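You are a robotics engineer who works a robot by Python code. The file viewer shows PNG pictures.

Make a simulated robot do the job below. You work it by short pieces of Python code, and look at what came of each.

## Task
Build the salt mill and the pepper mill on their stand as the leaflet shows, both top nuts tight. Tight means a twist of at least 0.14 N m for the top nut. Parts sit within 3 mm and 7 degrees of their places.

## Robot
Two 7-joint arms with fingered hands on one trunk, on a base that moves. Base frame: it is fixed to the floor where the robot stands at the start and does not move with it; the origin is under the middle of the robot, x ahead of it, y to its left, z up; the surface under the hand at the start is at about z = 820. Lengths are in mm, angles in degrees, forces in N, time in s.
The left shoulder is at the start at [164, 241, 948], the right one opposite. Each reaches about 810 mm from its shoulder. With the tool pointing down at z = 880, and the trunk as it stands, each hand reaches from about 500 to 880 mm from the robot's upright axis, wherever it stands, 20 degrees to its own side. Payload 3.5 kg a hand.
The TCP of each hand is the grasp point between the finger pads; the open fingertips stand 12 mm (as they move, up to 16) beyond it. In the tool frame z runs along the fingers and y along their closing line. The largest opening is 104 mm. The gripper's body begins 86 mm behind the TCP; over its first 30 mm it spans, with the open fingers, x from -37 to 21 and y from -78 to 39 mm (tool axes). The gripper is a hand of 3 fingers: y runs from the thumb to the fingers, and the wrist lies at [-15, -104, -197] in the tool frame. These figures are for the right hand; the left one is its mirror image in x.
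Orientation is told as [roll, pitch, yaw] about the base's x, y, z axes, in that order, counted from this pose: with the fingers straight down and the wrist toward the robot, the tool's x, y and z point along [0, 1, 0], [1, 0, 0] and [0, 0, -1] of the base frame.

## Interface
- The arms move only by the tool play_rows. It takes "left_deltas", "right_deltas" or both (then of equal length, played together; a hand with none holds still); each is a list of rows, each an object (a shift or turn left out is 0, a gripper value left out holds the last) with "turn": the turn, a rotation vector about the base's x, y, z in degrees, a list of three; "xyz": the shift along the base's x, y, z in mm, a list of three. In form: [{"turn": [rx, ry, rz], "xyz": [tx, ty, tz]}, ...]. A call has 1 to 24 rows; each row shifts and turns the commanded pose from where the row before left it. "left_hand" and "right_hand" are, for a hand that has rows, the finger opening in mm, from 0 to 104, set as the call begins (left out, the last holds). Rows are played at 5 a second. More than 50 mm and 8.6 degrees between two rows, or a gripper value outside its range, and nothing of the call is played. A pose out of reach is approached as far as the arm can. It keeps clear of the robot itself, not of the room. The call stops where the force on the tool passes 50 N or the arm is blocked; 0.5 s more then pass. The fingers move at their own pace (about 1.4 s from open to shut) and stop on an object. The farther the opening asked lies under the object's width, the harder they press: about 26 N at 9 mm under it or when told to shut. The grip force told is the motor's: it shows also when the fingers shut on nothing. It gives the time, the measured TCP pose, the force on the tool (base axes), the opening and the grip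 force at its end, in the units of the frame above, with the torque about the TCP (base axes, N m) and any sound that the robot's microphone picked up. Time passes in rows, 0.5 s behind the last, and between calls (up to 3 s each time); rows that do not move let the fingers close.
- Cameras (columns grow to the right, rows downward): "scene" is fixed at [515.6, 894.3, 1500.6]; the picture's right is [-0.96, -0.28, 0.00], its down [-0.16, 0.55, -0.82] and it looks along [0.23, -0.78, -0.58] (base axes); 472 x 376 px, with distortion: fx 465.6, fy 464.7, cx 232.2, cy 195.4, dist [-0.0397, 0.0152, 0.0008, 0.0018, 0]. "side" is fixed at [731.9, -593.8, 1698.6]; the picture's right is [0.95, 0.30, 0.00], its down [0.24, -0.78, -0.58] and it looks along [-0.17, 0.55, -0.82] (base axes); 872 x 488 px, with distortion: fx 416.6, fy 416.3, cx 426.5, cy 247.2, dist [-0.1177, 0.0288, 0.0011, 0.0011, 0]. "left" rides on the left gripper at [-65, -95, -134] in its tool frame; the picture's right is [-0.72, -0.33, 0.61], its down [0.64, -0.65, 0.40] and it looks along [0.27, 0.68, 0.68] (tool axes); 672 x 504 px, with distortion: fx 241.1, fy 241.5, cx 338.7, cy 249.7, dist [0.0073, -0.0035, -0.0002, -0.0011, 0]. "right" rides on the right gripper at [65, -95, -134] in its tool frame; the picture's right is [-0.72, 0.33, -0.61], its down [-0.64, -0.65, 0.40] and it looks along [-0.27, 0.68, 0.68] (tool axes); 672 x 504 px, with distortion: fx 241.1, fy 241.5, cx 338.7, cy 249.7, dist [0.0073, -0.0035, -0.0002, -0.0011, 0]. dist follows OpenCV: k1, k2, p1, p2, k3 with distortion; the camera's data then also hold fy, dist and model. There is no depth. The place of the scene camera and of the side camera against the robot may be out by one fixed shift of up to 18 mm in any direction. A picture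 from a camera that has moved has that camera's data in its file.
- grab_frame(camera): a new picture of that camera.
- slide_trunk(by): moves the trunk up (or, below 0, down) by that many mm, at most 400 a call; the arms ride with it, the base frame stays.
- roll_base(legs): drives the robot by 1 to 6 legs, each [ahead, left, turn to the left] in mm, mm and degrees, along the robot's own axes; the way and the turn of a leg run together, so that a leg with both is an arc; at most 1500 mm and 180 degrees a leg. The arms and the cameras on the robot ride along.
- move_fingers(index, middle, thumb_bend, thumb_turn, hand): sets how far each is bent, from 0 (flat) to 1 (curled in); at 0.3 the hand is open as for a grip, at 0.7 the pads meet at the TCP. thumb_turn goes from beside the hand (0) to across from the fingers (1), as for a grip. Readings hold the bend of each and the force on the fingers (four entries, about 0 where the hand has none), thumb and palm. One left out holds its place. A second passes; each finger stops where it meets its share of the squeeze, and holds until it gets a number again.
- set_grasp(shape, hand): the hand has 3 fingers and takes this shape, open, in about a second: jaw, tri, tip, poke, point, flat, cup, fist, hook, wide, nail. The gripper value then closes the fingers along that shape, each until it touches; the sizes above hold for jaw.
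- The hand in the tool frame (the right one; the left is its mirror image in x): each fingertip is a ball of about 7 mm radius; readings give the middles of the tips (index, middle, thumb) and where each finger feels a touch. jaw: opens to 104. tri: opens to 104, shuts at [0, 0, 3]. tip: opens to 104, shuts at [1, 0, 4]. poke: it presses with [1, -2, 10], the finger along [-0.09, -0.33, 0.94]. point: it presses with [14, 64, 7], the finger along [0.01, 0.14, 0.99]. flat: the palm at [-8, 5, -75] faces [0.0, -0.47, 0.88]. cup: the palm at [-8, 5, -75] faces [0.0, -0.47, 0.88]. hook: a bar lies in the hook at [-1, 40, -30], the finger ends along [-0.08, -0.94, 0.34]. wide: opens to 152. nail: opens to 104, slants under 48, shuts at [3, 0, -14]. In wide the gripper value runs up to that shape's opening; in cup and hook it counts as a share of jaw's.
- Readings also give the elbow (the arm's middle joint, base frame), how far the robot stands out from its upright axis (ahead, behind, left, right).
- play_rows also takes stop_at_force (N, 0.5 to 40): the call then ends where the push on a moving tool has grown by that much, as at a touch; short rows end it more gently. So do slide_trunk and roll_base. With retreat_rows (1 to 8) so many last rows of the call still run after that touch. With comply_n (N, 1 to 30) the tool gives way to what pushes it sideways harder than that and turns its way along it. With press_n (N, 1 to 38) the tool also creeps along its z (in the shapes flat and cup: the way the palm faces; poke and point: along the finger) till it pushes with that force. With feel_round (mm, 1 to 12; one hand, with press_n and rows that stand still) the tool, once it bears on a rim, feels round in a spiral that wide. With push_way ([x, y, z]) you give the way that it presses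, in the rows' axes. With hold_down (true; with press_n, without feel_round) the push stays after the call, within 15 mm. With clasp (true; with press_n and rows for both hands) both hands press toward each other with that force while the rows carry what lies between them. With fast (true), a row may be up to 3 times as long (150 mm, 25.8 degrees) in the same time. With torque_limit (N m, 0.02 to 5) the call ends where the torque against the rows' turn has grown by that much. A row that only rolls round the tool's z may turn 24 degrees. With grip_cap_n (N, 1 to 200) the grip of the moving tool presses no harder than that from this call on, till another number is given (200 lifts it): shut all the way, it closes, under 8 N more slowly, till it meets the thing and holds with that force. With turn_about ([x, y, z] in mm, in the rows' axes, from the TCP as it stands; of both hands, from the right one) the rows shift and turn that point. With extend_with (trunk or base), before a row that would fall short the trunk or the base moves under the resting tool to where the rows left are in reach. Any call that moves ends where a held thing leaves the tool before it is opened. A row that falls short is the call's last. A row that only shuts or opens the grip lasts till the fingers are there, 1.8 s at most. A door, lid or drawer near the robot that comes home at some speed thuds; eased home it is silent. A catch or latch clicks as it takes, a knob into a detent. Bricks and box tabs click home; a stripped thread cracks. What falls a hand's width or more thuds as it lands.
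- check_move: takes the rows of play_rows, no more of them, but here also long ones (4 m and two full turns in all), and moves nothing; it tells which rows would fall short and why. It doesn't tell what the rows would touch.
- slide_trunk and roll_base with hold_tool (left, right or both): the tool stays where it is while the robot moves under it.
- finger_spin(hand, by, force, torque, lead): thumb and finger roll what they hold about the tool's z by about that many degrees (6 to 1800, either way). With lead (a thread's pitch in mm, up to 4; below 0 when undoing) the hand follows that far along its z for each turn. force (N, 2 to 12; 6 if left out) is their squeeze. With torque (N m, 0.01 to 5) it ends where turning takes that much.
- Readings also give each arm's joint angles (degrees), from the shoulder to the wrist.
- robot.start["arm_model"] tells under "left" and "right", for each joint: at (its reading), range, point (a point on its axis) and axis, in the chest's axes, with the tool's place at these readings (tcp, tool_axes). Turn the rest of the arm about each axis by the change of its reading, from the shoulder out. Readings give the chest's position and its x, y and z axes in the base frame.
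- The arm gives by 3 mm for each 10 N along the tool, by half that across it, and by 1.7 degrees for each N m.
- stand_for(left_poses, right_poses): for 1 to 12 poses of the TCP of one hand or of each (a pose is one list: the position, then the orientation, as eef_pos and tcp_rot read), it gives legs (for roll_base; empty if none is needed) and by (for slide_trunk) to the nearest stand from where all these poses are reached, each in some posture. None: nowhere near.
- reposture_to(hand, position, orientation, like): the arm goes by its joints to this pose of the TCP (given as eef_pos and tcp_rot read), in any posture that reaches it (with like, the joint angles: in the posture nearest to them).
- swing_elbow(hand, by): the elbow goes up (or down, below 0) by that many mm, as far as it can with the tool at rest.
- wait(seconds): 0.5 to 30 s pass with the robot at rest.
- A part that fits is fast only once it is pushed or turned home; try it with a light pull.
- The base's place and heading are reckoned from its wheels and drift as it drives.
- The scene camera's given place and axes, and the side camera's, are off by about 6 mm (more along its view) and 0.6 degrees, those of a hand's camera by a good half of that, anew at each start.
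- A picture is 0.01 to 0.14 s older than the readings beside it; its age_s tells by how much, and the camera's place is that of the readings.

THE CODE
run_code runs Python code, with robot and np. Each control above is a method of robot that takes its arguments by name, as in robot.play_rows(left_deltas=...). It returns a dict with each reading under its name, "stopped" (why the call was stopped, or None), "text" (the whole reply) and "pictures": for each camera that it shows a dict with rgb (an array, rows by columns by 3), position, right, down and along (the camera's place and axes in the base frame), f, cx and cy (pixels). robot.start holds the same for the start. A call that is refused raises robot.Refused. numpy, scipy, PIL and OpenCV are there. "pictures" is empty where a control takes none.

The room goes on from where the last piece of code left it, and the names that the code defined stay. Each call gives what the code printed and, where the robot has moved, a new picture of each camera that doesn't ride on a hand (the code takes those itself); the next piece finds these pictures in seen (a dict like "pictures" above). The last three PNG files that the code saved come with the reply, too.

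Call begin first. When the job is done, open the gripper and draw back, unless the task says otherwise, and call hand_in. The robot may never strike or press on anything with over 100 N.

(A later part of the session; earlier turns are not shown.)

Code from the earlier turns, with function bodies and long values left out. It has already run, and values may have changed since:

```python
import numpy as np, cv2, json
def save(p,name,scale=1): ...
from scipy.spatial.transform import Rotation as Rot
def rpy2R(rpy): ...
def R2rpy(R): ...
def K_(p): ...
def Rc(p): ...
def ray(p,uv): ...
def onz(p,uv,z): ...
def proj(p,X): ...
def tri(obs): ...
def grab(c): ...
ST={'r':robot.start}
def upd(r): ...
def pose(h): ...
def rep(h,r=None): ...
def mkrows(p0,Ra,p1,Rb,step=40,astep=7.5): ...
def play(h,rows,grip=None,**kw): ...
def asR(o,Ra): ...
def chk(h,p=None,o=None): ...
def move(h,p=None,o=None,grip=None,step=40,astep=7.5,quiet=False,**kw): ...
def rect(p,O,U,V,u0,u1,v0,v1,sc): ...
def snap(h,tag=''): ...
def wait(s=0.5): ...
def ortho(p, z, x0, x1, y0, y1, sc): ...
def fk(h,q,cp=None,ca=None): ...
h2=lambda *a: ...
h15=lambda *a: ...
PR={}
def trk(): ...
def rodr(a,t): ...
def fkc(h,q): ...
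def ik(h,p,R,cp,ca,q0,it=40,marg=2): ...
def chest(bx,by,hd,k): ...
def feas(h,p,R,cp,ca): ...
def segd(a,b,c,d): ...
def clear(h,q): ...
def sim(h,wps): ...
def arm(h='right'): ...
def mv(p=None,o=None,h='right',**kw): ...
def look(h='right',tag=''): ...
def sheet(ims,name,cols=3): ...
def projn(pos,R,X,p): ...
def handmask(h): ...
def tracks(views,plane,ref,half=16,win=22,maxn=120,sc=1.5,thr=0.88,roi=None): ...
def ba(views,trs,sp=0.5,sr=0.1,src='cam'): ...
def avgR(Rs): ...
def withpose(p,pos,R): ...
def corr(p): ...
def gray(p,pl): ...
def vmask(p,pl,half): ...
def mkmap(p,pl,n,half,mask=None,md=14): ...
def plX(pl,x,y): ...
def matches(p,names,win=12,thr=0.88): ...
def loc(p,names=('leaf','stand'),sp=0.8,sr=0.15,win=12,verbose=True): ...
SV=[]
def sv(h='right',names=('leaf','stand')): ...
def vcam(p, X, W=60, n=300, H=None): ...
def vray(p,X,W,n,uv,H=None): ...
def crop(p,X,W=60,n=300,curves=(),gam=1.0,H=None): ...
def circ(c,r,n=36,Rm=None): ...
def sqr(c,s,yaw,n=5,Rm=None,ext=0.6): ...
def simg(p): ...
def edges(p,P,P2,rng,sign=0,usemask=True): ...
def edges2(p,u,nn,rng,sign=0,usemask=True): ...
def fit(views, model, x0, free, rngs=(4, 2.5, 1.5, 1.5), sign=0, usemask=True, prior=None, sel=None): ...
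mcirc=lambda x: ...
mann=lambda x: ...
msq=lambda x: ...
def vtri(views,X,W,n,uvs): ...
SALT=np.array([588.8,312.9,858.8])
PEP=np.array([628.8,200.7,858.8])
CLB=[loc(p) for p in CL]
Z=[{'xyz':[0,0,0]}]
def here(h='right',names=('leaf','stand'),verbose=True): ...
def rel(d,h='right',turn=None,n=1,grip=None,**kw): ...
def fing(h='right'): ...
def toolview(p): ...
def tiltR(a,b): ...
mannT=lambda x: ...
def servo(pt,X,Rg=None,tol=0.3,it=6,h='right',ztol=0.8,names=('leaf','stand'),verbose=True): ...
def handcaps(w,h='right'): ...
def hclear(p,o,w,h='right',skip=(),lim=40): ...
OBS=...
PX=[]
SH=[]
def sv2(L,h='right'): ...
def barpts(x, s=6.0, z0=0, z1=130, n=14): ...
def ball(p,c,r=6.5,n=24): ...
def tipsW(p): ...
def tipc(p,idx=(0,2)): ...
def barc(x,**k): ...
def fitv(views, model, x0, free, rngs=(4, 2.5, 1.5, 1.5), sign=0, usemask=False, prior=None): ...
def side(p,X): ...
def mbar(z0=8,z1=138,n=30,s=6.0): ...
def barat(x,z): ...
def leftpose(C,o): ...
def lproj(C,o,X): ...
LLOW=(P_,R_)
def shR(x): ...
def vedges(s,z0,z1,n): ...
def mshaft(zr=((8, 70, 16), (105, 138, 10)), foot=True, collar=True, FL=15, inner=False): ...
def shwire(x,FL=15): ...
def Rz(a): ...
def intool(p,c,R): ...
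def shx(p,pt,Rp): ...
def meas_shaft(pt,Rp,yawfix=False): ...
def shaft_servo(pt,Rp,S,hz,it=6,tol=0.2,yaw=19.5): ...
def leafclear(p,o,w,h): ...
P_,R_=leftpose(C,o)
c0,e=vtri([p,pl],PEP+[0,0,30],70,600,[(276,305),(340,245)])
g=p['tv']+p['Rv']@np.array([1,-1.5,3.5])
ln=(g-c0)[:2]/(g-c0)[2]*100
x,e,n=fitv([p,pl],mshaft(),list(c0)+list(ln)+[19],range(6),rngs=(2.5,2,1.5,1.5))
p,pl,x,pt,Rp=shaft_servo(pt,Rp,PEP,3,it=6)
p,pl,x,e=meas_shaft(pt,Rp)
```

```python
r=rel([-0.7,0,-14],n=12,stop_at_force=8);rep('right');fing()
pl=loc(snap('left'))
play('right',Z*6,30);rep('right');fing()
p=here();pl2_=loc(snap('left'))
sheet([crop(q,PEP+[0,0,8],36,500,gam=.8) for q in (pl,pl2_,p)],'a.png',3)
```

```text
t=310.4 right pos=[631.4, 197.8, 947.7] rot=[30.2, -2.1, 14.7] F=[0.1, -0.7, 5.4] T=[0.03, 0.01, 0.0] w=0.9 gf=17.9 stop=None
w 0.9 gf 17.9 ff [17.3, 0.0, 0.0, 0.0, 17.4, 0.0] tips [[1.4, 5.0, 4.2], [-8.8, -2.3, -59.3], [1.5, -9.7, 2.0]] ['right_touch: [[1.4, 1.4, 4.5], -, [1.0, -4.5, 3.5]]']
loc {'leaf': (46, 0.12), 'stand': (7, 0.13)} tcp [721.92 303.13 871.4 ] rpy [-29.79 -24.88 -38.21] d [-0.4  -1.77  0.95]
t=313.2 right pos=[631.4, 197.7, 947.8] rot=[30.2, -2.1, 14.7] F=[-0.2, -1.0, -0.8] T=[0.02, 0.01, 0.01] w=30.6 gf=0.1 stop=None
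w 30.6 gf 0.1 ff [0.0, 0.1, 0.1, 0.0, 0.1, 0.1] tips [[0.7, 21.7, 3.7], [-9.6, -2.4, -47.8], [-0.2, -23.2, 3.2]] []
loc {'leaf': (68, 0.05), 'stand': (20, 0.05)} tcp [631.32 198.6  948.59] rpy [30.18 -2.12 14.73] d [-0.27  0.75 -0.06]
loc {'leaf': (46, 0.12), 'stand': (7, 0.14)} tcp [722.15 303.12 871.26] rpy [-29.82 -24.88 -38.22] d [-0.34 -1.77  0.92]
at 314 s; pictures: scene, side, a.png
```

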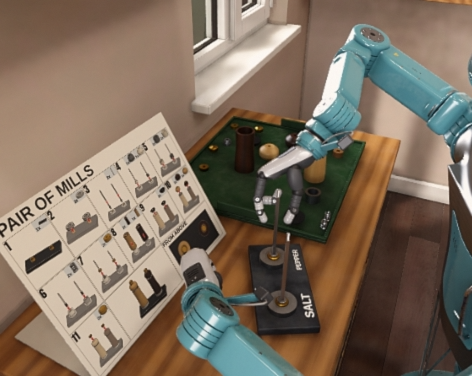

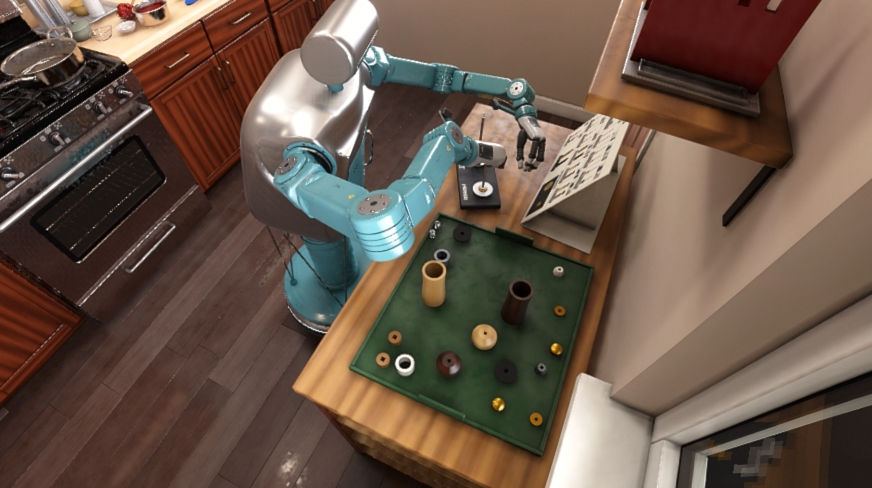

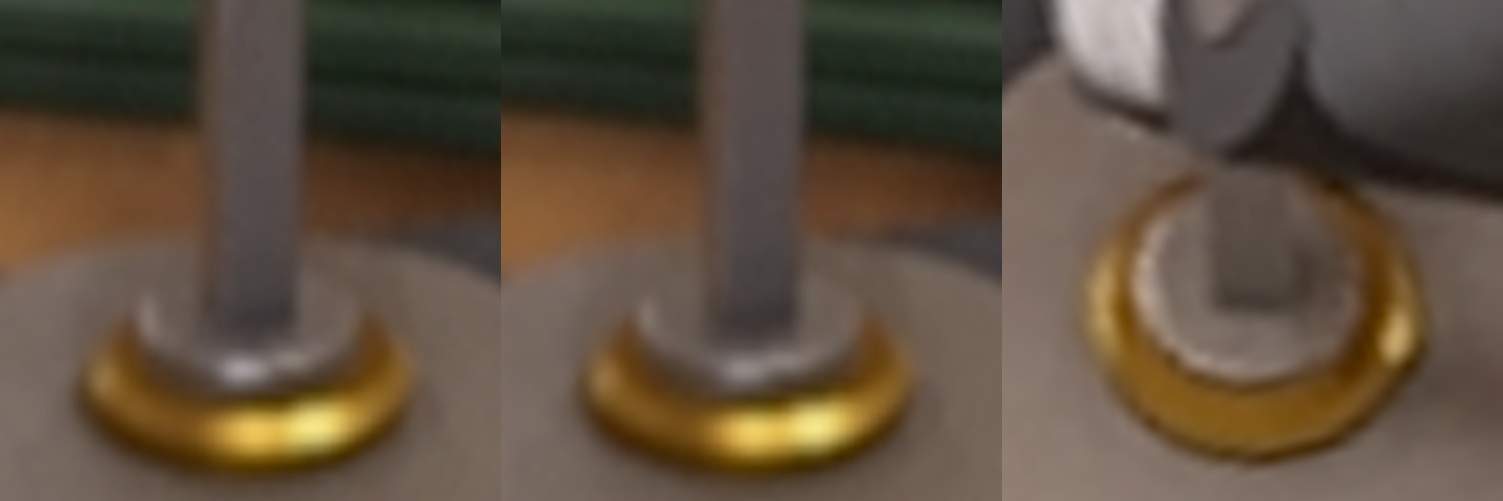

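```python
OBS['pep']=(PEP[0],PEP[1],1020,5)
rel(Rz(14)@[0,-45,3],n=3);pa=here()
rel([0,-20,40],n=3);pb=here();pl=loc(snap('left'))
for S in (SALT,PEP):
    x,e,n=fitv([pa,pb,pl] if S is PEP else [pa,pb],mbar(),list(S+[0,0,3])+[0,0,19.5],[3,4]);print(x,e,n)
ims=[crop(q,S+[0,0,150],40,400,[np.vstack(barpts(list(S+[0,0,3])+[0,0,19.5],z0=120,z1=141,n=8)),circ(S+[0,0,158],2.4,12)]) for S in (SALT,PEP) for q in (pa,pb)]
sheet(ims,'a.png',4)
mv([700,60,980],[30,0,0]);mv([800,-10,940],[20,0,-10]);mv([860,-25,885],[25,0,-10])
pw1=here()
sheet([pw1['rgb'],crop(pw1,PR['rotW']+[1,3,2],60,504)],'b.png',2)
```

```text
loc {'leaf': (87, 0.05), 'stand': (20, 0.09)} tcp [641.52 154.82 948.05] rpy [30.18 -2.12 14.72] d [-0.42  1.55 -0.65]
loc {'leaf': (86, 0.05), 'stand': (20, 0.06)} tcp [641.32 135.46 988.14] rpy [30.17 -2.16 14.72] d [ 0.5   0.86 -0.3 ]
loc {'leaf': (46, 0.12), 'stand': (8, 0.18)} tcp [722.07 303.11 871.26] rpy [-29.82 -24.88 -38.21] d [-0.43 -1.78  0.91]
[588.8  312.9  861.8    2.19  11.39  19.5 ] 0.3 108
[628.8  200.7  861.8   -0.01  -0.01  19.5 ] 0.33 164
t=317.8 right pos=[702.6, 59.0, 979.8] rot=[30.2, 0.1, 0.2] F=[0.3, -0.5, -0.3] T=[0.01, -0.03, 0.0] w=30.6 gf=0.0 stop=None
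q [139.8, 60.6, -108.9, 120.5, 79.2, -53.8, 87.1] elbow [468.1, -299.8, 1130.0] chest [215.7, 154.2, 1048.3] {}
t=318.9 right pos=[798.6, -10.8, 939.4] rot=[19.8, 0.2, -9.7] F=[-0.3, -0.1, -0.4] T=[0.02, -0.02, 0.02] w=30.6 gf=0.0 stop=None
q [133.0, 54.9, -112.0, 100.7, 75.7, -56.6, 78.6] elbow [493.6, -278.1, 1126.2] chest [214.3, 153.8, 1052.6] {'bodyL': 98, 'bodyD': 66}
t=320.0 right pos=[859.2, -24.1, 884.9] rot=[24.8, -0.3, -9.9] F=[-0.1, 0.2, 0.2] T=[0.02, 0.01, -0.01] w=30.6 gf=0.0 stop=None
q [121.5, 52.0, -110.9, 85.7, 77.3, -42.5, 70.9] elbow [510.6, -265.2, 1090.1] chest [213.9, 153.9, 1052.7] {'bodyL': 57, 'bodyD': 10}
loc: too few 0
at 320 s; pictures: scene, side, a.png, b.png
```

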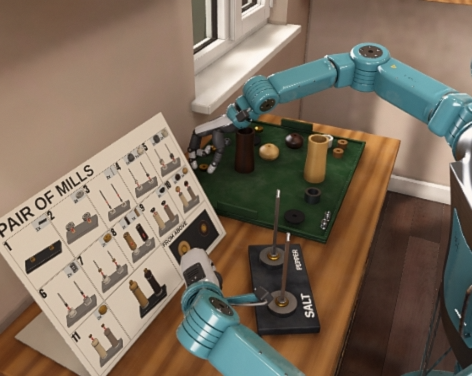

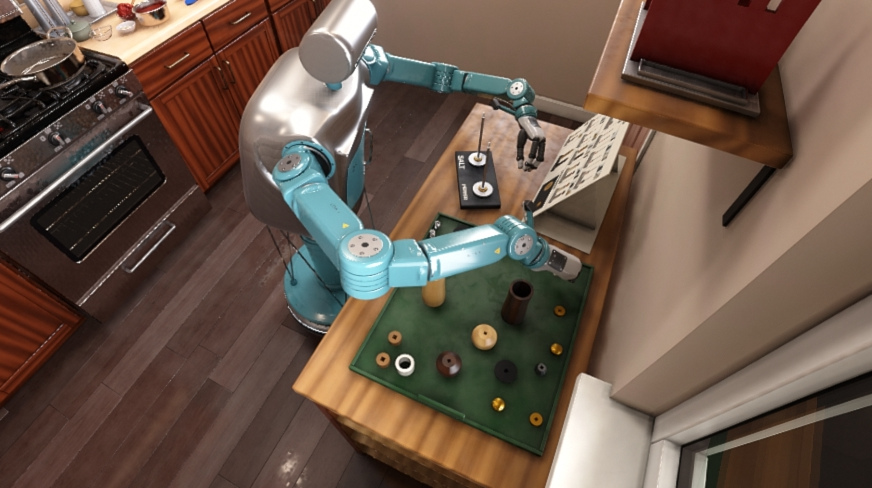

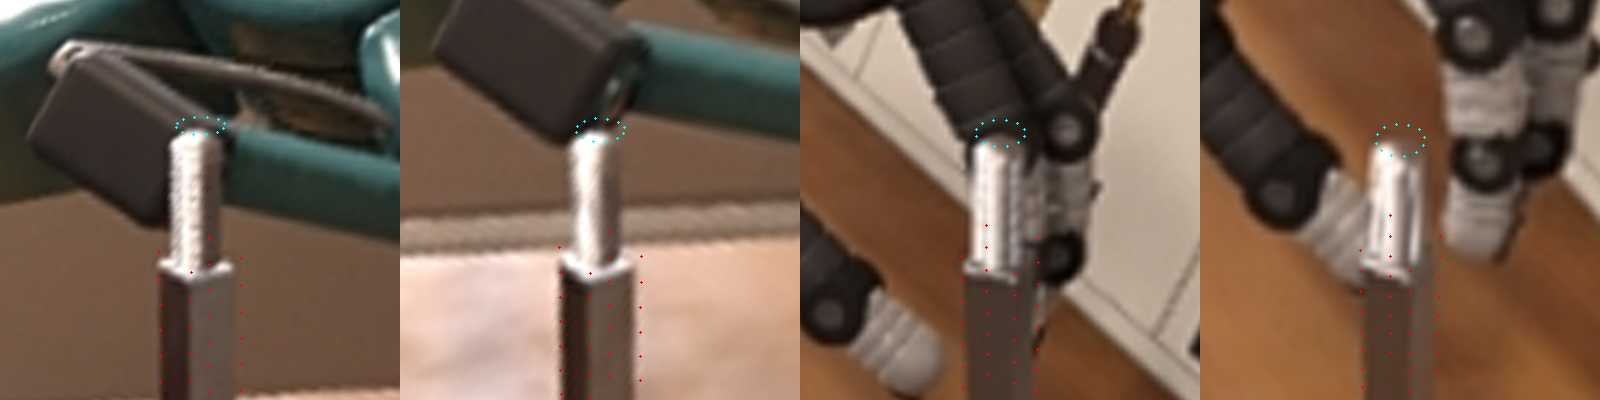

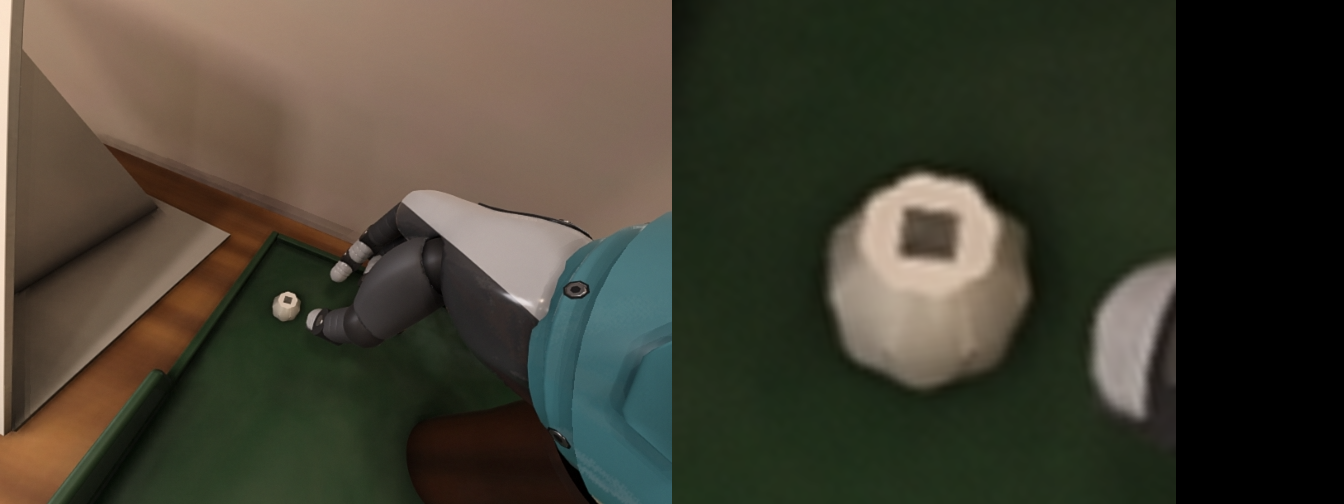

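```python
def plan(h,wps,w=None,skip=(),verbose=True,q=None,start=None):
    r=ST['r'];cp=np.array(r['chest position']);ca=np.array(r['chest axes']).T;q=np.array(r[h+'_joint angles']) if q is None else q;p0,Ra=pose(h) if start is None else start
    w=r[h+'_grip_width'] if w is None else w;worst=1e9;emax=0
    for p,o in wps:
        Rb=asR(o,Ra);mn={};em=0
        for row in mkrows(p0,Ra,p,Rb,20,6):
            p0=p0+row['xyz'];Ra=Rot.from_rotvec(row['turn'],degrees=True).as_matrix()@Ra
            q,e=ik(h,p0,Ra,cp,ca,q,marg=0);em=max(em,e);x,R,pts,_=fk(h,q)
            for k,(ox,oy,oz,rad) in OBS.items():
                for a,b,r_ in [(pts[1],pts[3],62),(pts[3],pts[5],58),(pts[5],pts[6],48)]:
                    P=a+(b-a)*np.linspace(0,1,15)[:,None];d=np.hypot(np.maximum(np.hypot(P[:,0]-ox,P[:,1]-oy)-rad,0),np.maximum(P[:,2]-oz,0)).min()-r_
                    mn['arm-'+k]=min(mn.get('arm-'+k,1e9),d)
            for k,v in hclear(p0,Ra,w,h,skip,100).items():
                if v[0]<mn.get(k,(1e9,))[0]:mn[k]=v
            mn['leaf']=min(mn.get('leaf',1e9),leafclear(p0,Ra,w,h))
        val=lambda v:v[0] if isinstance(v,tuple) else v
        worst=min([worst]+[val(v) for v in mn.values()]);emax=max(emax,em)
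        if verbose:print(' plan',np.round(p),'err',round(em,1),'q',np.round(q),{k:(v if isinstance(v,tuple) else int(v)) for k,v in mn.items() if val(v)<35})
    return worst,emax
def go(p=None,o=None,h='right',skip=(),minc=8,grip=None,**kw):
    p=pose(h)[0] if p is None else np.array(p,float)
    c,e=plan(h,[(p,o)],max(ST['r'][h+'_grip_width'],grip or 0),skip,verbose=False)
    if c<minc or e>3:
        plan(h,[(p,o)],None,skip);raise RuntimeError(f'guard: clearance {c} ik {e}')
    r=move(h,p,o,grip=grip,quiet=True,**kw)
    print(f"go {h} {r[h+'_eef_pos']} {r[h+'_tcp_rot']} F={r[h+'_force']} clr={int(c)} elbow={r[h+'_elbow']} w={r[h+'_grip_width']}")
    if r['stopped']:raise RuntimeError(r['stopped'])
    return r
vs=[pw1,SV[2],SV[3],PX[0]]
c0,e=tri([(pw1,(288,300)),(SV[3],(967-672,769-504)),(PX[0],(252,122))]);print(c0,e)
ims=[crop(q,c0-[0,0,8],40,300,gam=.8) for q in vs+[CLB[2],CLB[3],CLB[6],SH[1]]]
sheet(ims,'a.png',4)
for y in (-40,-30,-20,-10,0):
    for ro in (20,25,30):print(y,ro,hclear([867,8,841],[ro,0,y],36),leafclear([867,8,841],[ro,0,y],36,'right'))
```

```text
[867.81   7.6  843.4 ] [0.5943778772235431, 1.106316683847222, 0.7467918807875215]
-40 20 {} 19
-40 25 {} 32
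-40 30 {} 44
-30 20 {} 35
-30 25 {} 48
-30 30 {'bodyD': (34, 7)} 60
-20 20 {} 51
-20 25 {'bodyD': (29, 7)} 63
-20 30 {'bodyD': (18, 7)} 76
-10 20 {'bodyD': (28, 7)} 67
-10 25 {'bodyD': (15, 7)} 75
-10 30 {'bodyD': (2, 7)} 75
0 20 {'bodyD': (18, 7)} 70
0 25 {'bodyD': (5, 7)} 70
0 30 {'bodyD': (-7, 7)} 71
at 320 s; pictures: a.png
```

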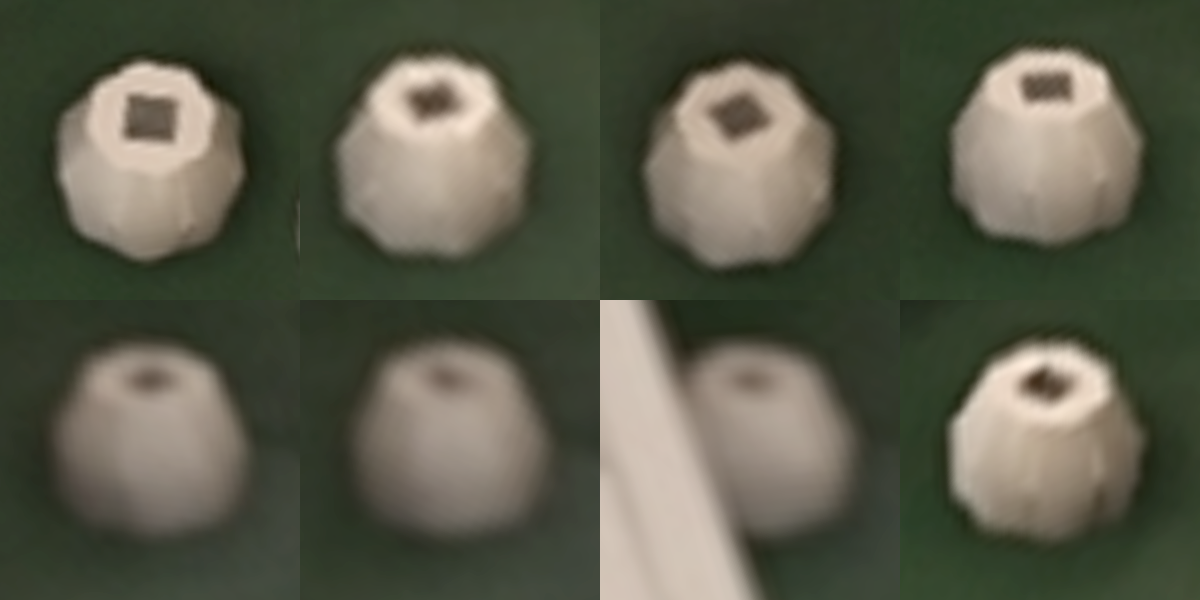

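```python
xw,e,n=fit(vs,msq,list(c0)+[6.8,17],range(5),rngs=(2,1.5,1.5),sign=1);print(xw,e,n)
for q in vs:
    print(fit([q],msq,xw,[0,1,3,4],rngs=(2,1.5,1.5),sign=1))
Rg=rpy2R([25,0,-25])
TC=np.array([0.2,-0.8,3.5])
go([862,-5,895],Rg,grip=38,minc=5)
go(np.r_[xw[:2],870]-Rg@TC,Rg)
p=here()
x,e,n=fit([p],msq,xw,[0,1,3,4],rngs=(2,1.5,1.5),sign=1,usemask=False);print(x,e,n)
sheet([p['rgb'],crop(p,x[:3],60,504,[msq(x)[0],circ(np.r_[x[:2],830.3],12),circ(np.r_[x[:2],837],12)])],'a.png',2)
```

```text
[870.29   7.9  840.01   6.54   2.55] 0.1510569214407947 64
(array([870.1 ,   7.84, 840.01,   6.64,   2.16]), 0.02469063428906767, 20)
(array([872.91,   8.36, 840.01,   6.04,  -1.93]), 0.05355153777787628, 20)
(array([870.44,   7.91, 840.01,   6.44,   3.52]), 0.032797419759931334, 20)
(array([870.13,   7.29, 840.01,   6.78,   0.6 ]), 0.01218305679205729, 3)
go right [862.8, -4.8, 895.7] [25.1, -0.4, -25.3] F=[0.0, -1.2, -0.2] clr=31 elbow=[522.4, -239.7, 1107.9] w=37.7
go right [869.6, 6.4, 873.1] [25.2, 0.4, -24.7] F=[0.3, -0.1, 0.1] clr=45 elbow=[533.8, -228.0, 1097.2] w=37.7
loc: too few 0
[869.59   5.91 840.01   7.38   5.63] 0.11534456260817617 15
at 323 s; pictures: scene, side, a.png
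```

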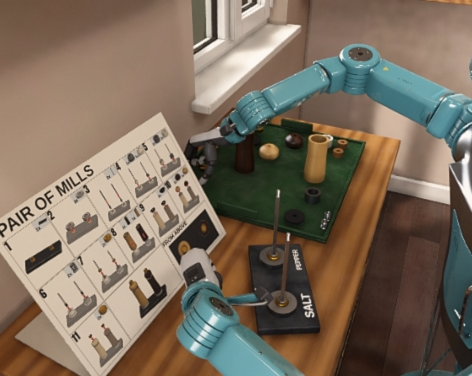

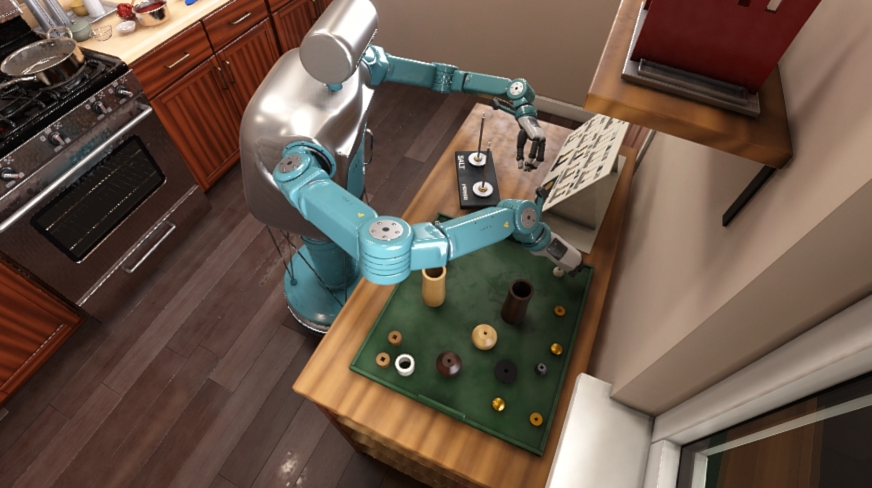

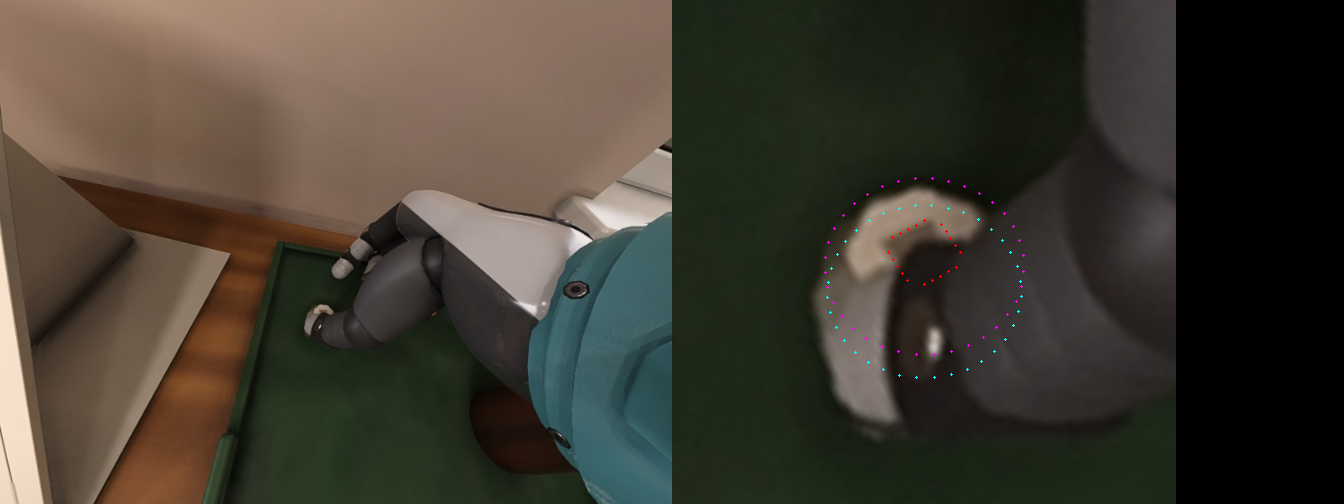

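```python
RW=[]
go(np.r_[xw[:2],885]+[-45,-10,0],Rg);sv2(RW)
go(np.r_[xw[:2],885]+[20,-35,0],rpy2R([15,10,-25]),minc=5);sv2(RW)
go(np.r_[xw[:2],875]+[-15,-22,0],Rg);sv2(RW)
sheet([crop(q,[868,7,840],40,400,[circ([868,7,830],12)],gam=.8) for q in RW],'a.png',4)
```

```text
go right [824.8, -1.0, 887.1] [24.8, -0.1, -25.3] F=[-0.3, 0.1, 0.4] clr=42 elbow=[512.1, -259.2, 1104.0] w=37.7
go right [891.4, -28.7, 884.1] [15.2, 10.2, -24.6] F=[-1.2, 0.0, -0.2] clr=47 elbow=[551.2, -188.7, 1101.1] w=37.6
go right [854.1, -14.5, 875.4] [24.9, -0.3, -25.1] F=[-0.3, 0.3, 0.0] clr=33 elbow=[521.1, -248.5, 1101.5] w=37.6
at 327 s; pictures: scene, side, a.png
```

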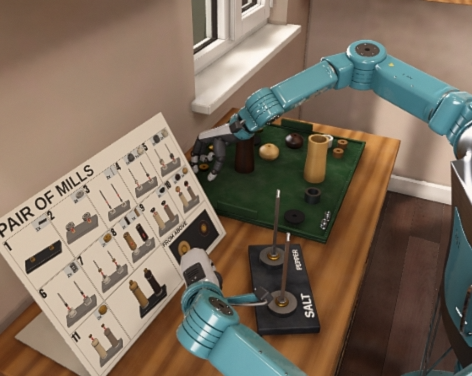

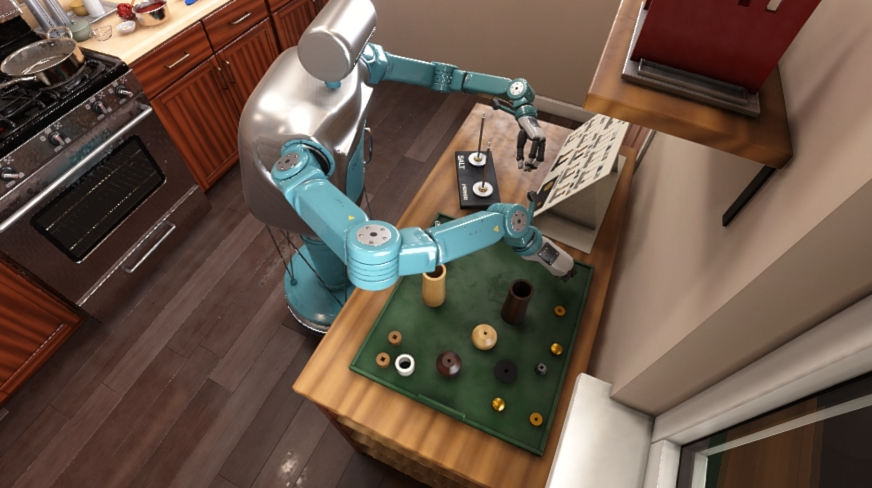

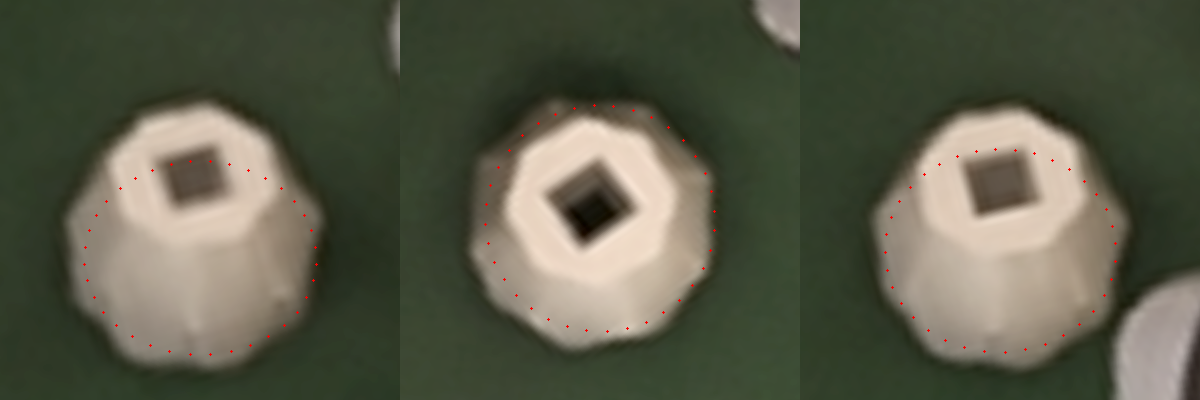

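```python
c0,e=vtri(RW,[868,7,840],40,400,[(193,178),(192,203),(200,183)]);print(c0,e)
xw,e,n=fit(RW,msq,list(c0)+[6.6,2.5],range(5),rngs=(2,1.5,1.5),sign=1);print(xw,e,n)
for q in RW: print(fit([q],msq,np.r_[xw[:2],848,xw[3:]],[0,1,3,4],rngs=(3,2,1.5,1.5),sign=1)[0])
```

```text
[867.41   7.76 844.71] [0.14298184099651892, 0.5258255572847053, 0.6201062758376543]
[867.69   8.07 844.59   6.1    1.24] 0.2016758632505445 44
[865.53   8.23 848.     6.09   3.2 ]
[867.21   8.63 848.     6.2    2.26]
[865.68   7.88 848.     5.66   1.53]
at 327 s; pictures: none, as the robot has not moved
```

```python
def pinch_at(X,Rg,ctr,zpre=12,skip=(),minc=8):
    # bring the tool point ctr over X (xy), then down to the floor
    go(np.r_[X[:2],X[2]+zpre+18]-Rg@ctr,Rg,skip=skip,minc=minc)
    go(np.r_[X[:2],X[2]+zpre]-Rg@ctr,Rg,skip=skip,step=6,stop_at_force=3,minc=minc)
    return here(verbose=False)
p=pinch_at([866.9,7.9,837],Rg,TC,zpre=5)
x,e,n=fit([p],msq,np.r_[866.8,8,846,6.3,2.5],[0,1],rngs=(3,2,1.5,1.5),sign=1,usemask=False);print(x,e,n,'off',x[:3]-(p['tv']+p['Rv']@TC))
sheet([p['rgb'],crop(p,x[:3],70,504,[msq(x)[0],tipc(p)])],'a.png',2)
```

```text
go right [866.4, 7.1, 863.1] [25.1, 0.3, -25.0] F=[-0.4, 0.4, 0.3] clr=36 elbow=[536.2, -226.3, 1093.7] w=37.6
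go right [868.8, 5.8, 844.6] [24.5, 0.1, -25.2] F=[1.1, 0.8, 0.2] clr=30 elbow=[535.7, -223.0, 1090.0] w=37.6
[867.11   7.53 846.     6.3    2.5 ] 0.17872257479971054 20 off [-0.9  -0.14  3.63]
at 329 s; pictures: scene, side, a.png
```

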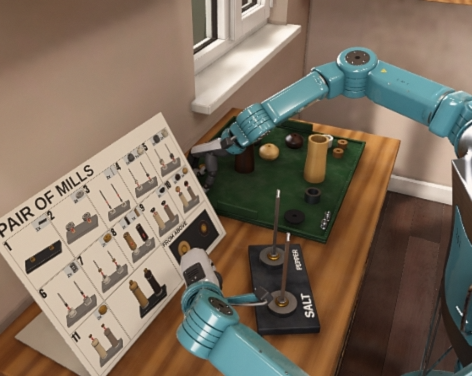

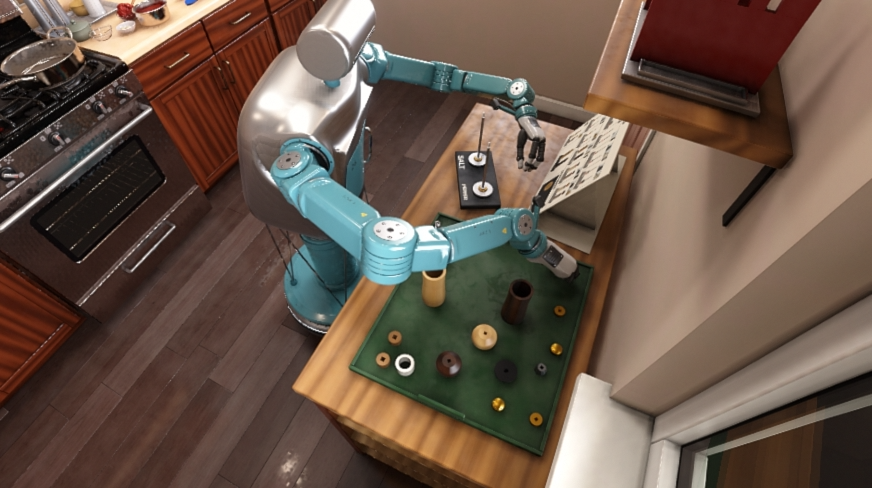

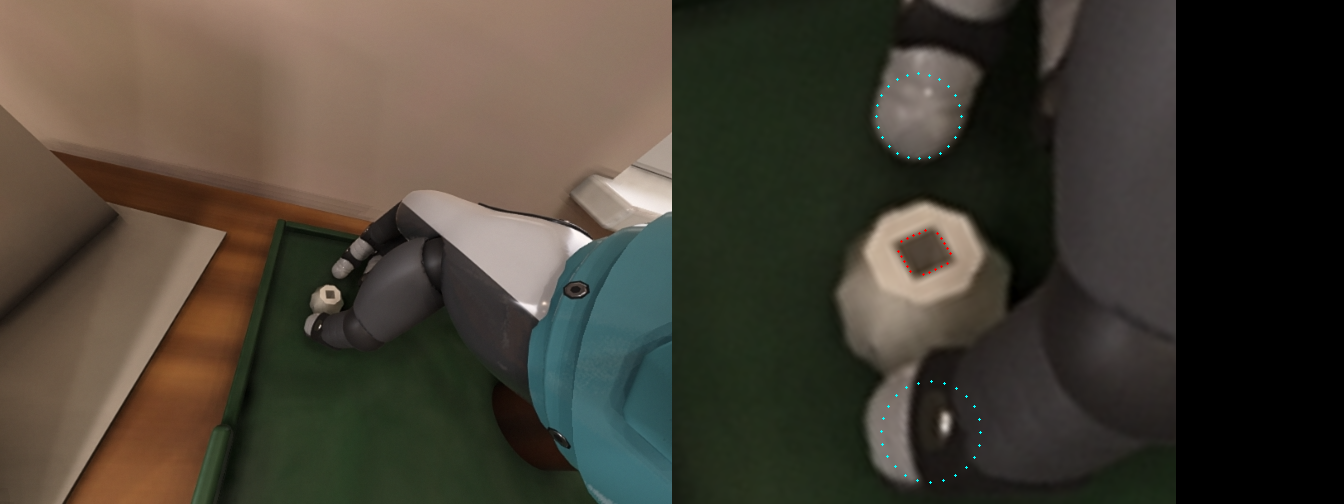

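```python
rel([-0.5,0,-9],n=6,stop_at_force=2.5);rep('right');fing()
rel([0,0,0.5])
play('right',Z*8,0,grip_cap_n=7);rep('right');fing()
pa=here(verbose=False)
rel([0,0,15],n=5);fing();pb=here(verbose=False)
wait(4);fing();pc=here(verbose=False)
sheet([crop(q,q['tv']+q['Rv']@TC,50,450) for q in (pa,pb,pc)],'a.png',3)
```

```text
t=330.9 right pos=[867.4, 6.0, 841.3] rot=[24.6, 0.1, -25.2] F=[-0.8, -0.4, 0.2] T=[-0.01, 0.0, 0.0] w=37.8 gf=0.1 stop=stopped in row 6 (right hand): the force on the tool changed by as much as was asked; the commanded pose now lies on the row's line, as far along as the tool got
w 37.8 gf 0.1 ff [0.3, 0.1, 0.0, 0.1, 0.2, 0.1] tips [[-0.2, 26.5, 4.5], [-9.6, -2.4, -47.8], [-0.7, -27.2, 2.9]] ['right_touch: [[-4.7, 26.9, 11.3], -, -]']
t=332.9 right pos=[867.3, 6.1, 841.3] rot=[24.6, 0.1, -25.2] F=[-0.2, 1.5, 1.0] T=[-0.02, 0.03, -0.04] w=21.9 gf=3.4 stop=None
w 21.9 gf 3.4 ff [2.7, 0.0, 0.1, 0.0, 3.0, 0.1] tips [[0.1, 14.8, 3.7], [-8.1, -3.4, -53.5], [0.4, -20.1, 3.2]] ['right_touch: [[-0.1, 9.4, 5.2], -, [-1.2, -15.6, 3.4]]']
w 20.2 gf 3.0 ff [2.5, 0.0, 0.0, 0.0, 2.3, 0.0] tips [[0.1, 14.8, 3.7], [-8.1, -3.4, -53.5], [0.4, -20.1, 3.2]] ['right_touch: [[0.1, 8.9, 4.7], -, [-1.3, -15.1, 5.1]]']
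w 19.7 gf 3.2 ff [2.5, 0.0, 0.1, 0.1, 2.2, 0.1] tips [[0.1, 14.8, 3.7], [-8.1, -3.4, -53.5], [0.4, -20.1, 3.2]] ['right_touch: [[0.3, 8.6, 4.3], -, [-1.1, -14.0, 5.5]]']
at 340 s; pictures: scene, side, a.png
```

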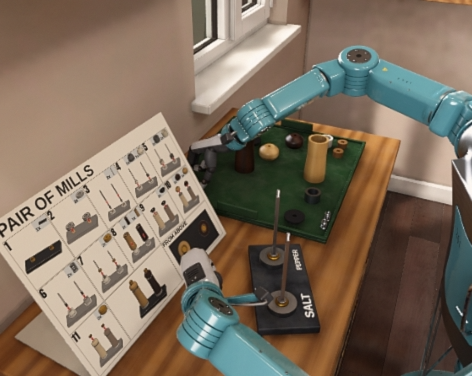

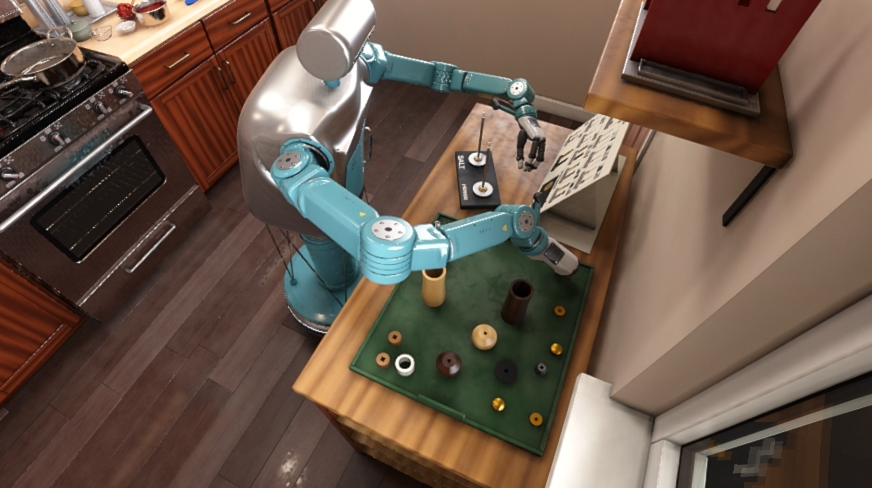

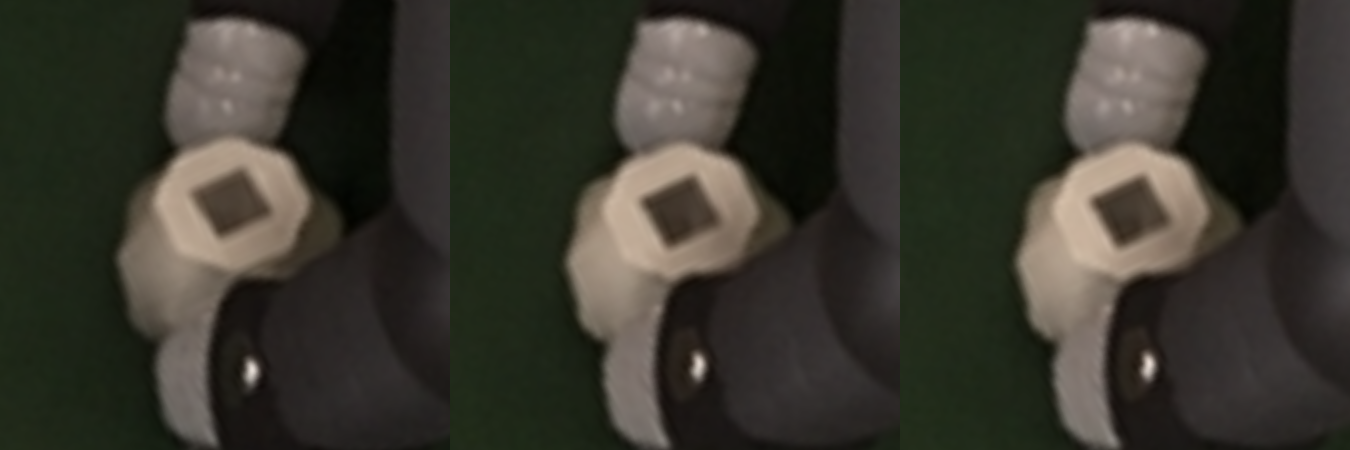

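```python
OBS['salt']=(SALT[0],SALT[1],1018,4);OBS['pep']=(PEP[0],PEP[1],1018,4)
go(LLOW[0]+[20,10,30],LLOW[1],h='left')
C,o=[575,440,1065],[-30,-25,-28];P_,R_=leftpose(C,o);print(lproj(C,o,[SALT+[0,0,165],SALT+[0,0,100],SALT]).round().tolist());LHIGH=(P_,R_)
go(P_,R_,h='left')
go([860,0,930],Rg,step=12);fing()
go([760,40,1050],[25,0,-15],step=15,astep=3);fing()
go([640,200,1062],[25,0,-8],step=15,astep=3)
go([589,311,1055],[25,0,-8],step=12);fing()
p=here();pl=here('left')
sheet([p['rgb'],pl['rgb']],'b.png',2)
sheet([crop(q,SALT+[0,0,180],70,600) for q in (p,pl)],'a.png',2)
```

```text
go left [700.2, 397.1, 900.5] [-30.1, -25.0, -25.1] F=[0.6, -0.8, 0.5] clr=57 elbow=[336.5, 637.3, 939.0] w=10.3
[[584.0, 190.0], [573.0, 321.0], [563.0, 444.0]]
go left [700.9, 361.2, 970.2] [-30.2, -24.9, -27.7] F=[-1.2, 0.6, 1.1] clr=94 elbow=[363.2, 625.6, 965.5] w=10.3
go right [857.3, 1.1, 931.4] [25.1, -0.4, -25.2] F=[-0.2, 1.0, 0.3] clr=45 elbow=[518.7, -238.7, 1124.9] w=19.7
w 19.7 gf 3.5 ff [2.5, 0.0, 0.0, 0.0, 2.4, 0.0] tips [[0.1, 14.8, 3.7], [-8.1, -3.4, -53.5], [0.4, -20.1, 3.2]] ['right_touch: [[0.1, 9.6, 4.2], -, [-1.5, -14.0, 5.3]]']
go right [762.3, 38.8, 1047.3] [25.1, 0.1, -15.2] F=[-0.2, -0.1, 0.9] clr=76 elbow=[490.1, -258.1, 1162.2] w=19.6
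w 19.6 gf 3.3 ff [2.4, 0.0, 0.0, 0.0, 2.3, 0.0] tips [[0.1, 14.8, 3.7], [-8.1, -3.4, -53.5], [0.4, -20.1, 3.2]] ['right_touch: [[0.3, 8.3, 4.4], -, [-1.1, -13.7, 4.7]]']
go right [639.7, 198.7, 1063.8] [24.9, -0.1, -7.8] F=[-0.2, -0.2, -0.2] clr=30 elbow=[504.2, -162.1, 1223.4] w=19.6
go right [590.1, 312.1, 1055.9] [25.3, 0.1, -7.9] F=[0.8, 0.0, -0.3] clr=24 elbow=[504.4, -48.0, 1245.0] w=19.6
w 19.6 gf 2.7 ff [2.4, 0.0, 0.0, 0.1, 2.1, 0.0] tips [[-0.1, 14.6, 4.3], [-8.1, -3.4, -53.5], [0.4, -20.1, 3.2]] ['right_touch: [[-0.2, 9.4, 4.3], -, [-2.0, -13.9, 5.3]]']
loc {'leaf': (27, 0.08), 'stand': (20, 0.05)} tcp [ 590.05  311.49 1054.9 ] rpy [25.16  0.14 -7.87] d [ 0.05 -0.83 -1.22]
loc {'leaf': (49, 0.09), 'stand': (9, 0.13)} tcp [701.56 359.15 969.9 ] rpy [-30.11 -24.89 -27.74] d [ 1.21 -2.1  -0.2 ]
at 354 s; pictures: scene, side, b.png, a.png
```

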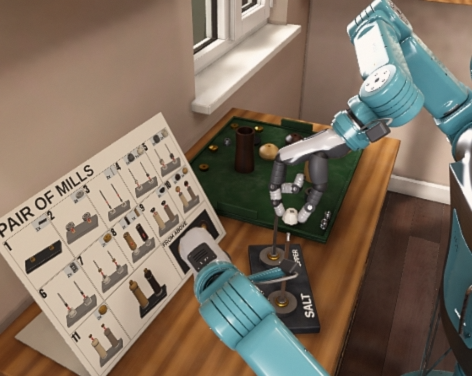

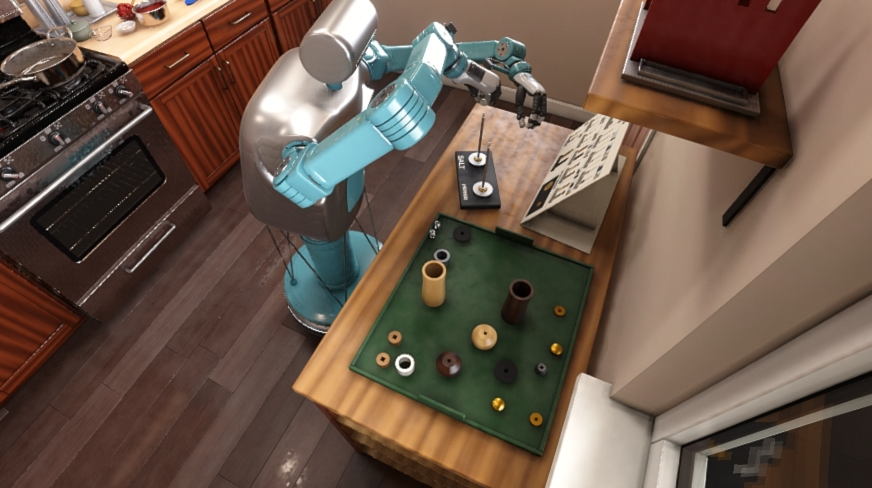

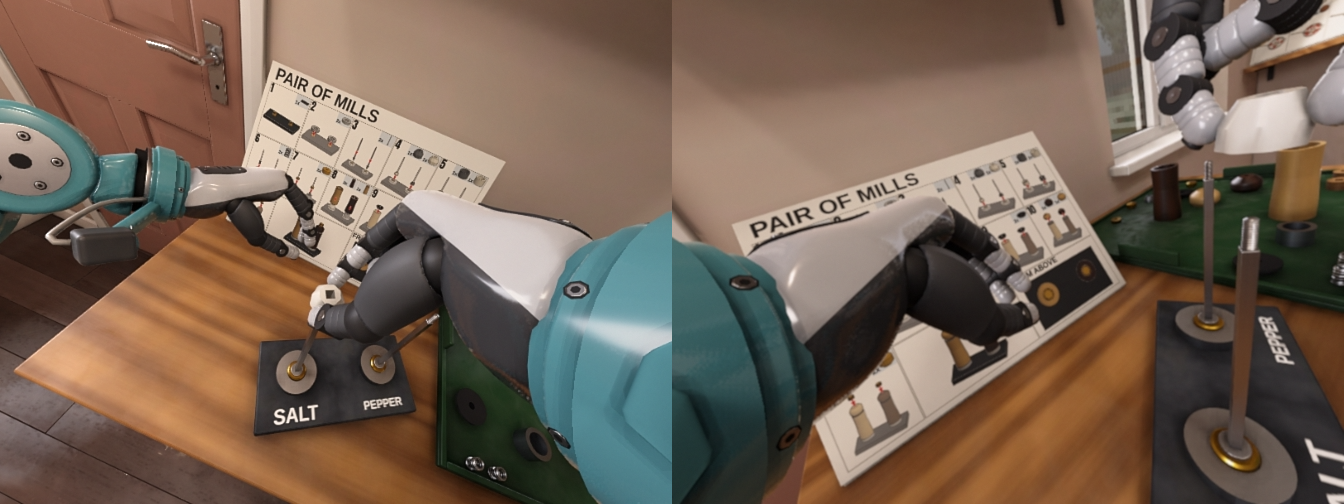

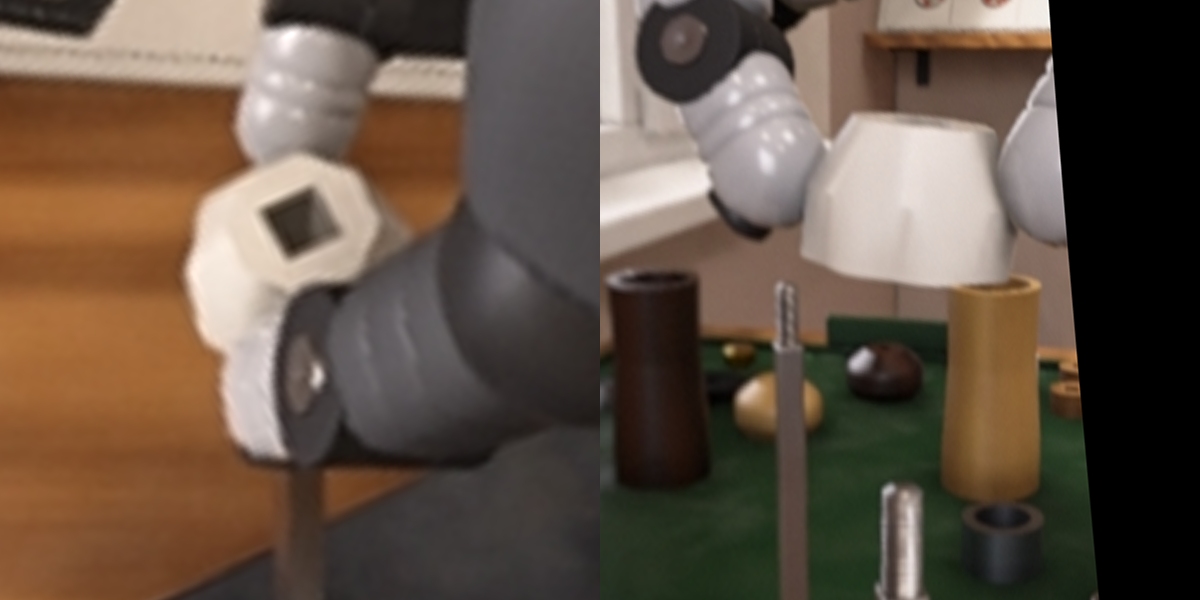

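```python
OCC={'caps':[]}
def setocc(p):
    t=[np.array(a,float) for a in p['tips']];W_=lambda v:p['tv']+p['Rv']@np.array(v,float)
    C=[(t[2],[0,min(t[2][1]-14,-30),-30],9.5),([0,min(t[2][1]-14,-30),-30],[3,-30,-85],18),(t[0],[t[0][0]+4,max(t[0][1]+12,30),-30],8.5)]
    if t[1][2]>-20:C.append((t[1],[t[1][0]-2,max(t[1][1]+12,30),-30],8.5))
    OCC['caps']=[(W_(a),W_(b),r) for a,b,r in C]
def unocc(p,P):
    ok=np.ones(len(P),bool);o=p['position'];D=P-o;L=np.linalg.norm(D,axis=1);D=D/L[:,None]
    for a,b,r in OCC['caps']:
        for c in a+(b-a)*np.linspace(0,1,10)[:,None]:
            t=D@(c-o);d=np.linalg.norm(o+D*t[:,None]-c,axis=1);ok&=~((d<r)&(t<L+3))
    return ok
def mrev(segs=(),rims=(),holes=(),ns=6):
    # segs: (r0,z0,r1,z1); rims: (r,z,mode,hands) mode all/front/back/in ; holes: (side,z,hands)
    def m(x,p,xs_):
        R=shR(x);Rs=shR(xs_);Cc=Rs.T@(p['position']-xs_[:3]);ph0=np.arctan2(Cc[1],Cc[0]);rc=np.hypot(*Cc[:2]);P=[];N=[]
        for sg in segs:
            r0,z0,r1,z1=sg[:4]
            if len(sg)>4 and p['hand'][0] not in sg[4]:continue
            mm=(r1-r0)/(z1-z0);cs=(r0+mm*(Cc[2]-z0))/rc
            if abs(cs)>=0.95:continue
            t=np.linspace(0.12,0.88,ns)
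            for sgn in(1,-1):
                ph=ph0+sgn*np.arccos(cs);e=np.array([np.cos(ph),np.sin(ph),0]);A=(r0+(r1-r0)*t)[:,None]*e+np.c_[0*t,0*t,z0+(z1-z0)*t]
                v=np.cross(A[-1]-A[0],A[0]-Cc);v*=np.sign(v@e)/np.linalg.norm(v);P.append(A);N.append(A+.1*v)
        for r,z,mode,hs in rims:
            if p['hand'][0] not in hs:continue
            t={'all':np.linspace(0,2*np.pi,32,endpoint=False),'in':np.linspace(0,2*np.pi,20,endpoint=False),'front':np.linspace(-1.2,1.2,14),'back':np.pi+np.linspace(-1.2,1.2,14)}[mode]+ph0
            E=np.c_[np.cos(t),np.sin(t),0*t];A=r*E+[0,0,z];T=np.c_[-np.sin(t),np.cos(t),0*t];V=np.cross(T,A-Cc);V/=np.linalg.norm(V,axis=1)[:,None];V*=np.sign((V*E).sum(1))[:,None]
            P.append(A);N.append(A+(.1 if mode!='in' else -.1)*V)
        if P:
            # rotation about the axis must not move these points
            Rn=Rot.from_euler('z',xs_[5]-x[5],degrees=True).as_matrix();P=[np.vstack(P)@Rn.T];N=[np.vstack(N)@Rn.T]
        P0=[A@Rot.from_euler('z',x[5]-xs_[5],degrees=True).as_matrix().T for A in P]
        for s_,z,hs in holes:
            if p['hand'][0] not in hs:continue
            A=sqr([0,0,z],s_,0,6);P.append(A);P0.append(A);N.append(sqr([0,0,z],s_-.2,0,6,ext=0.6*s_/(s_-.2)))
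        ok=unocc(p,xs_[:3]+np.vstack(P0)@Rs.T)
        return (x[:3]+np.vstack(P)@R.T)[ok],(x[:3]+np.vstack(N)@R.T)[ok]
    return m
MROT=mrev(segs=[(12.3,0,12.3,8,'l'),(12.3,8,8.3,18,'l')],rims=[(12.2,0,'front','l'),(8.3,18,'back','lr'),(8.3,18,'front','r')],holes=[(6.5,18,'r')])
setocc(p)
c0,e=vtri([p,pl],SALT+[0,0,180],70,600,[(301,220),(322,121)]);print(c0,e)
x0=np.r_[c0+[1.8,0.8,-18],-10,-4,21]
x,e,n=fitv([p,pl],MROT,x0,range(6),rngs=(3,2,1.5,1.5));print(x,e,n)
sheet([crop(q,x[:3]+[0,0,9],40,600,[MROT(x,q,x)[0]]) for q in (p,pl)],'a.png',2)
```

```text
[ 586.33  313.12 1059.54] [0.052404987814358525, 0.052404987814463164]
[ 588.25  312.78 1041.51  -10.64    1.81   21.63] 0.12 53
at 354 s; pictures: a.png
```

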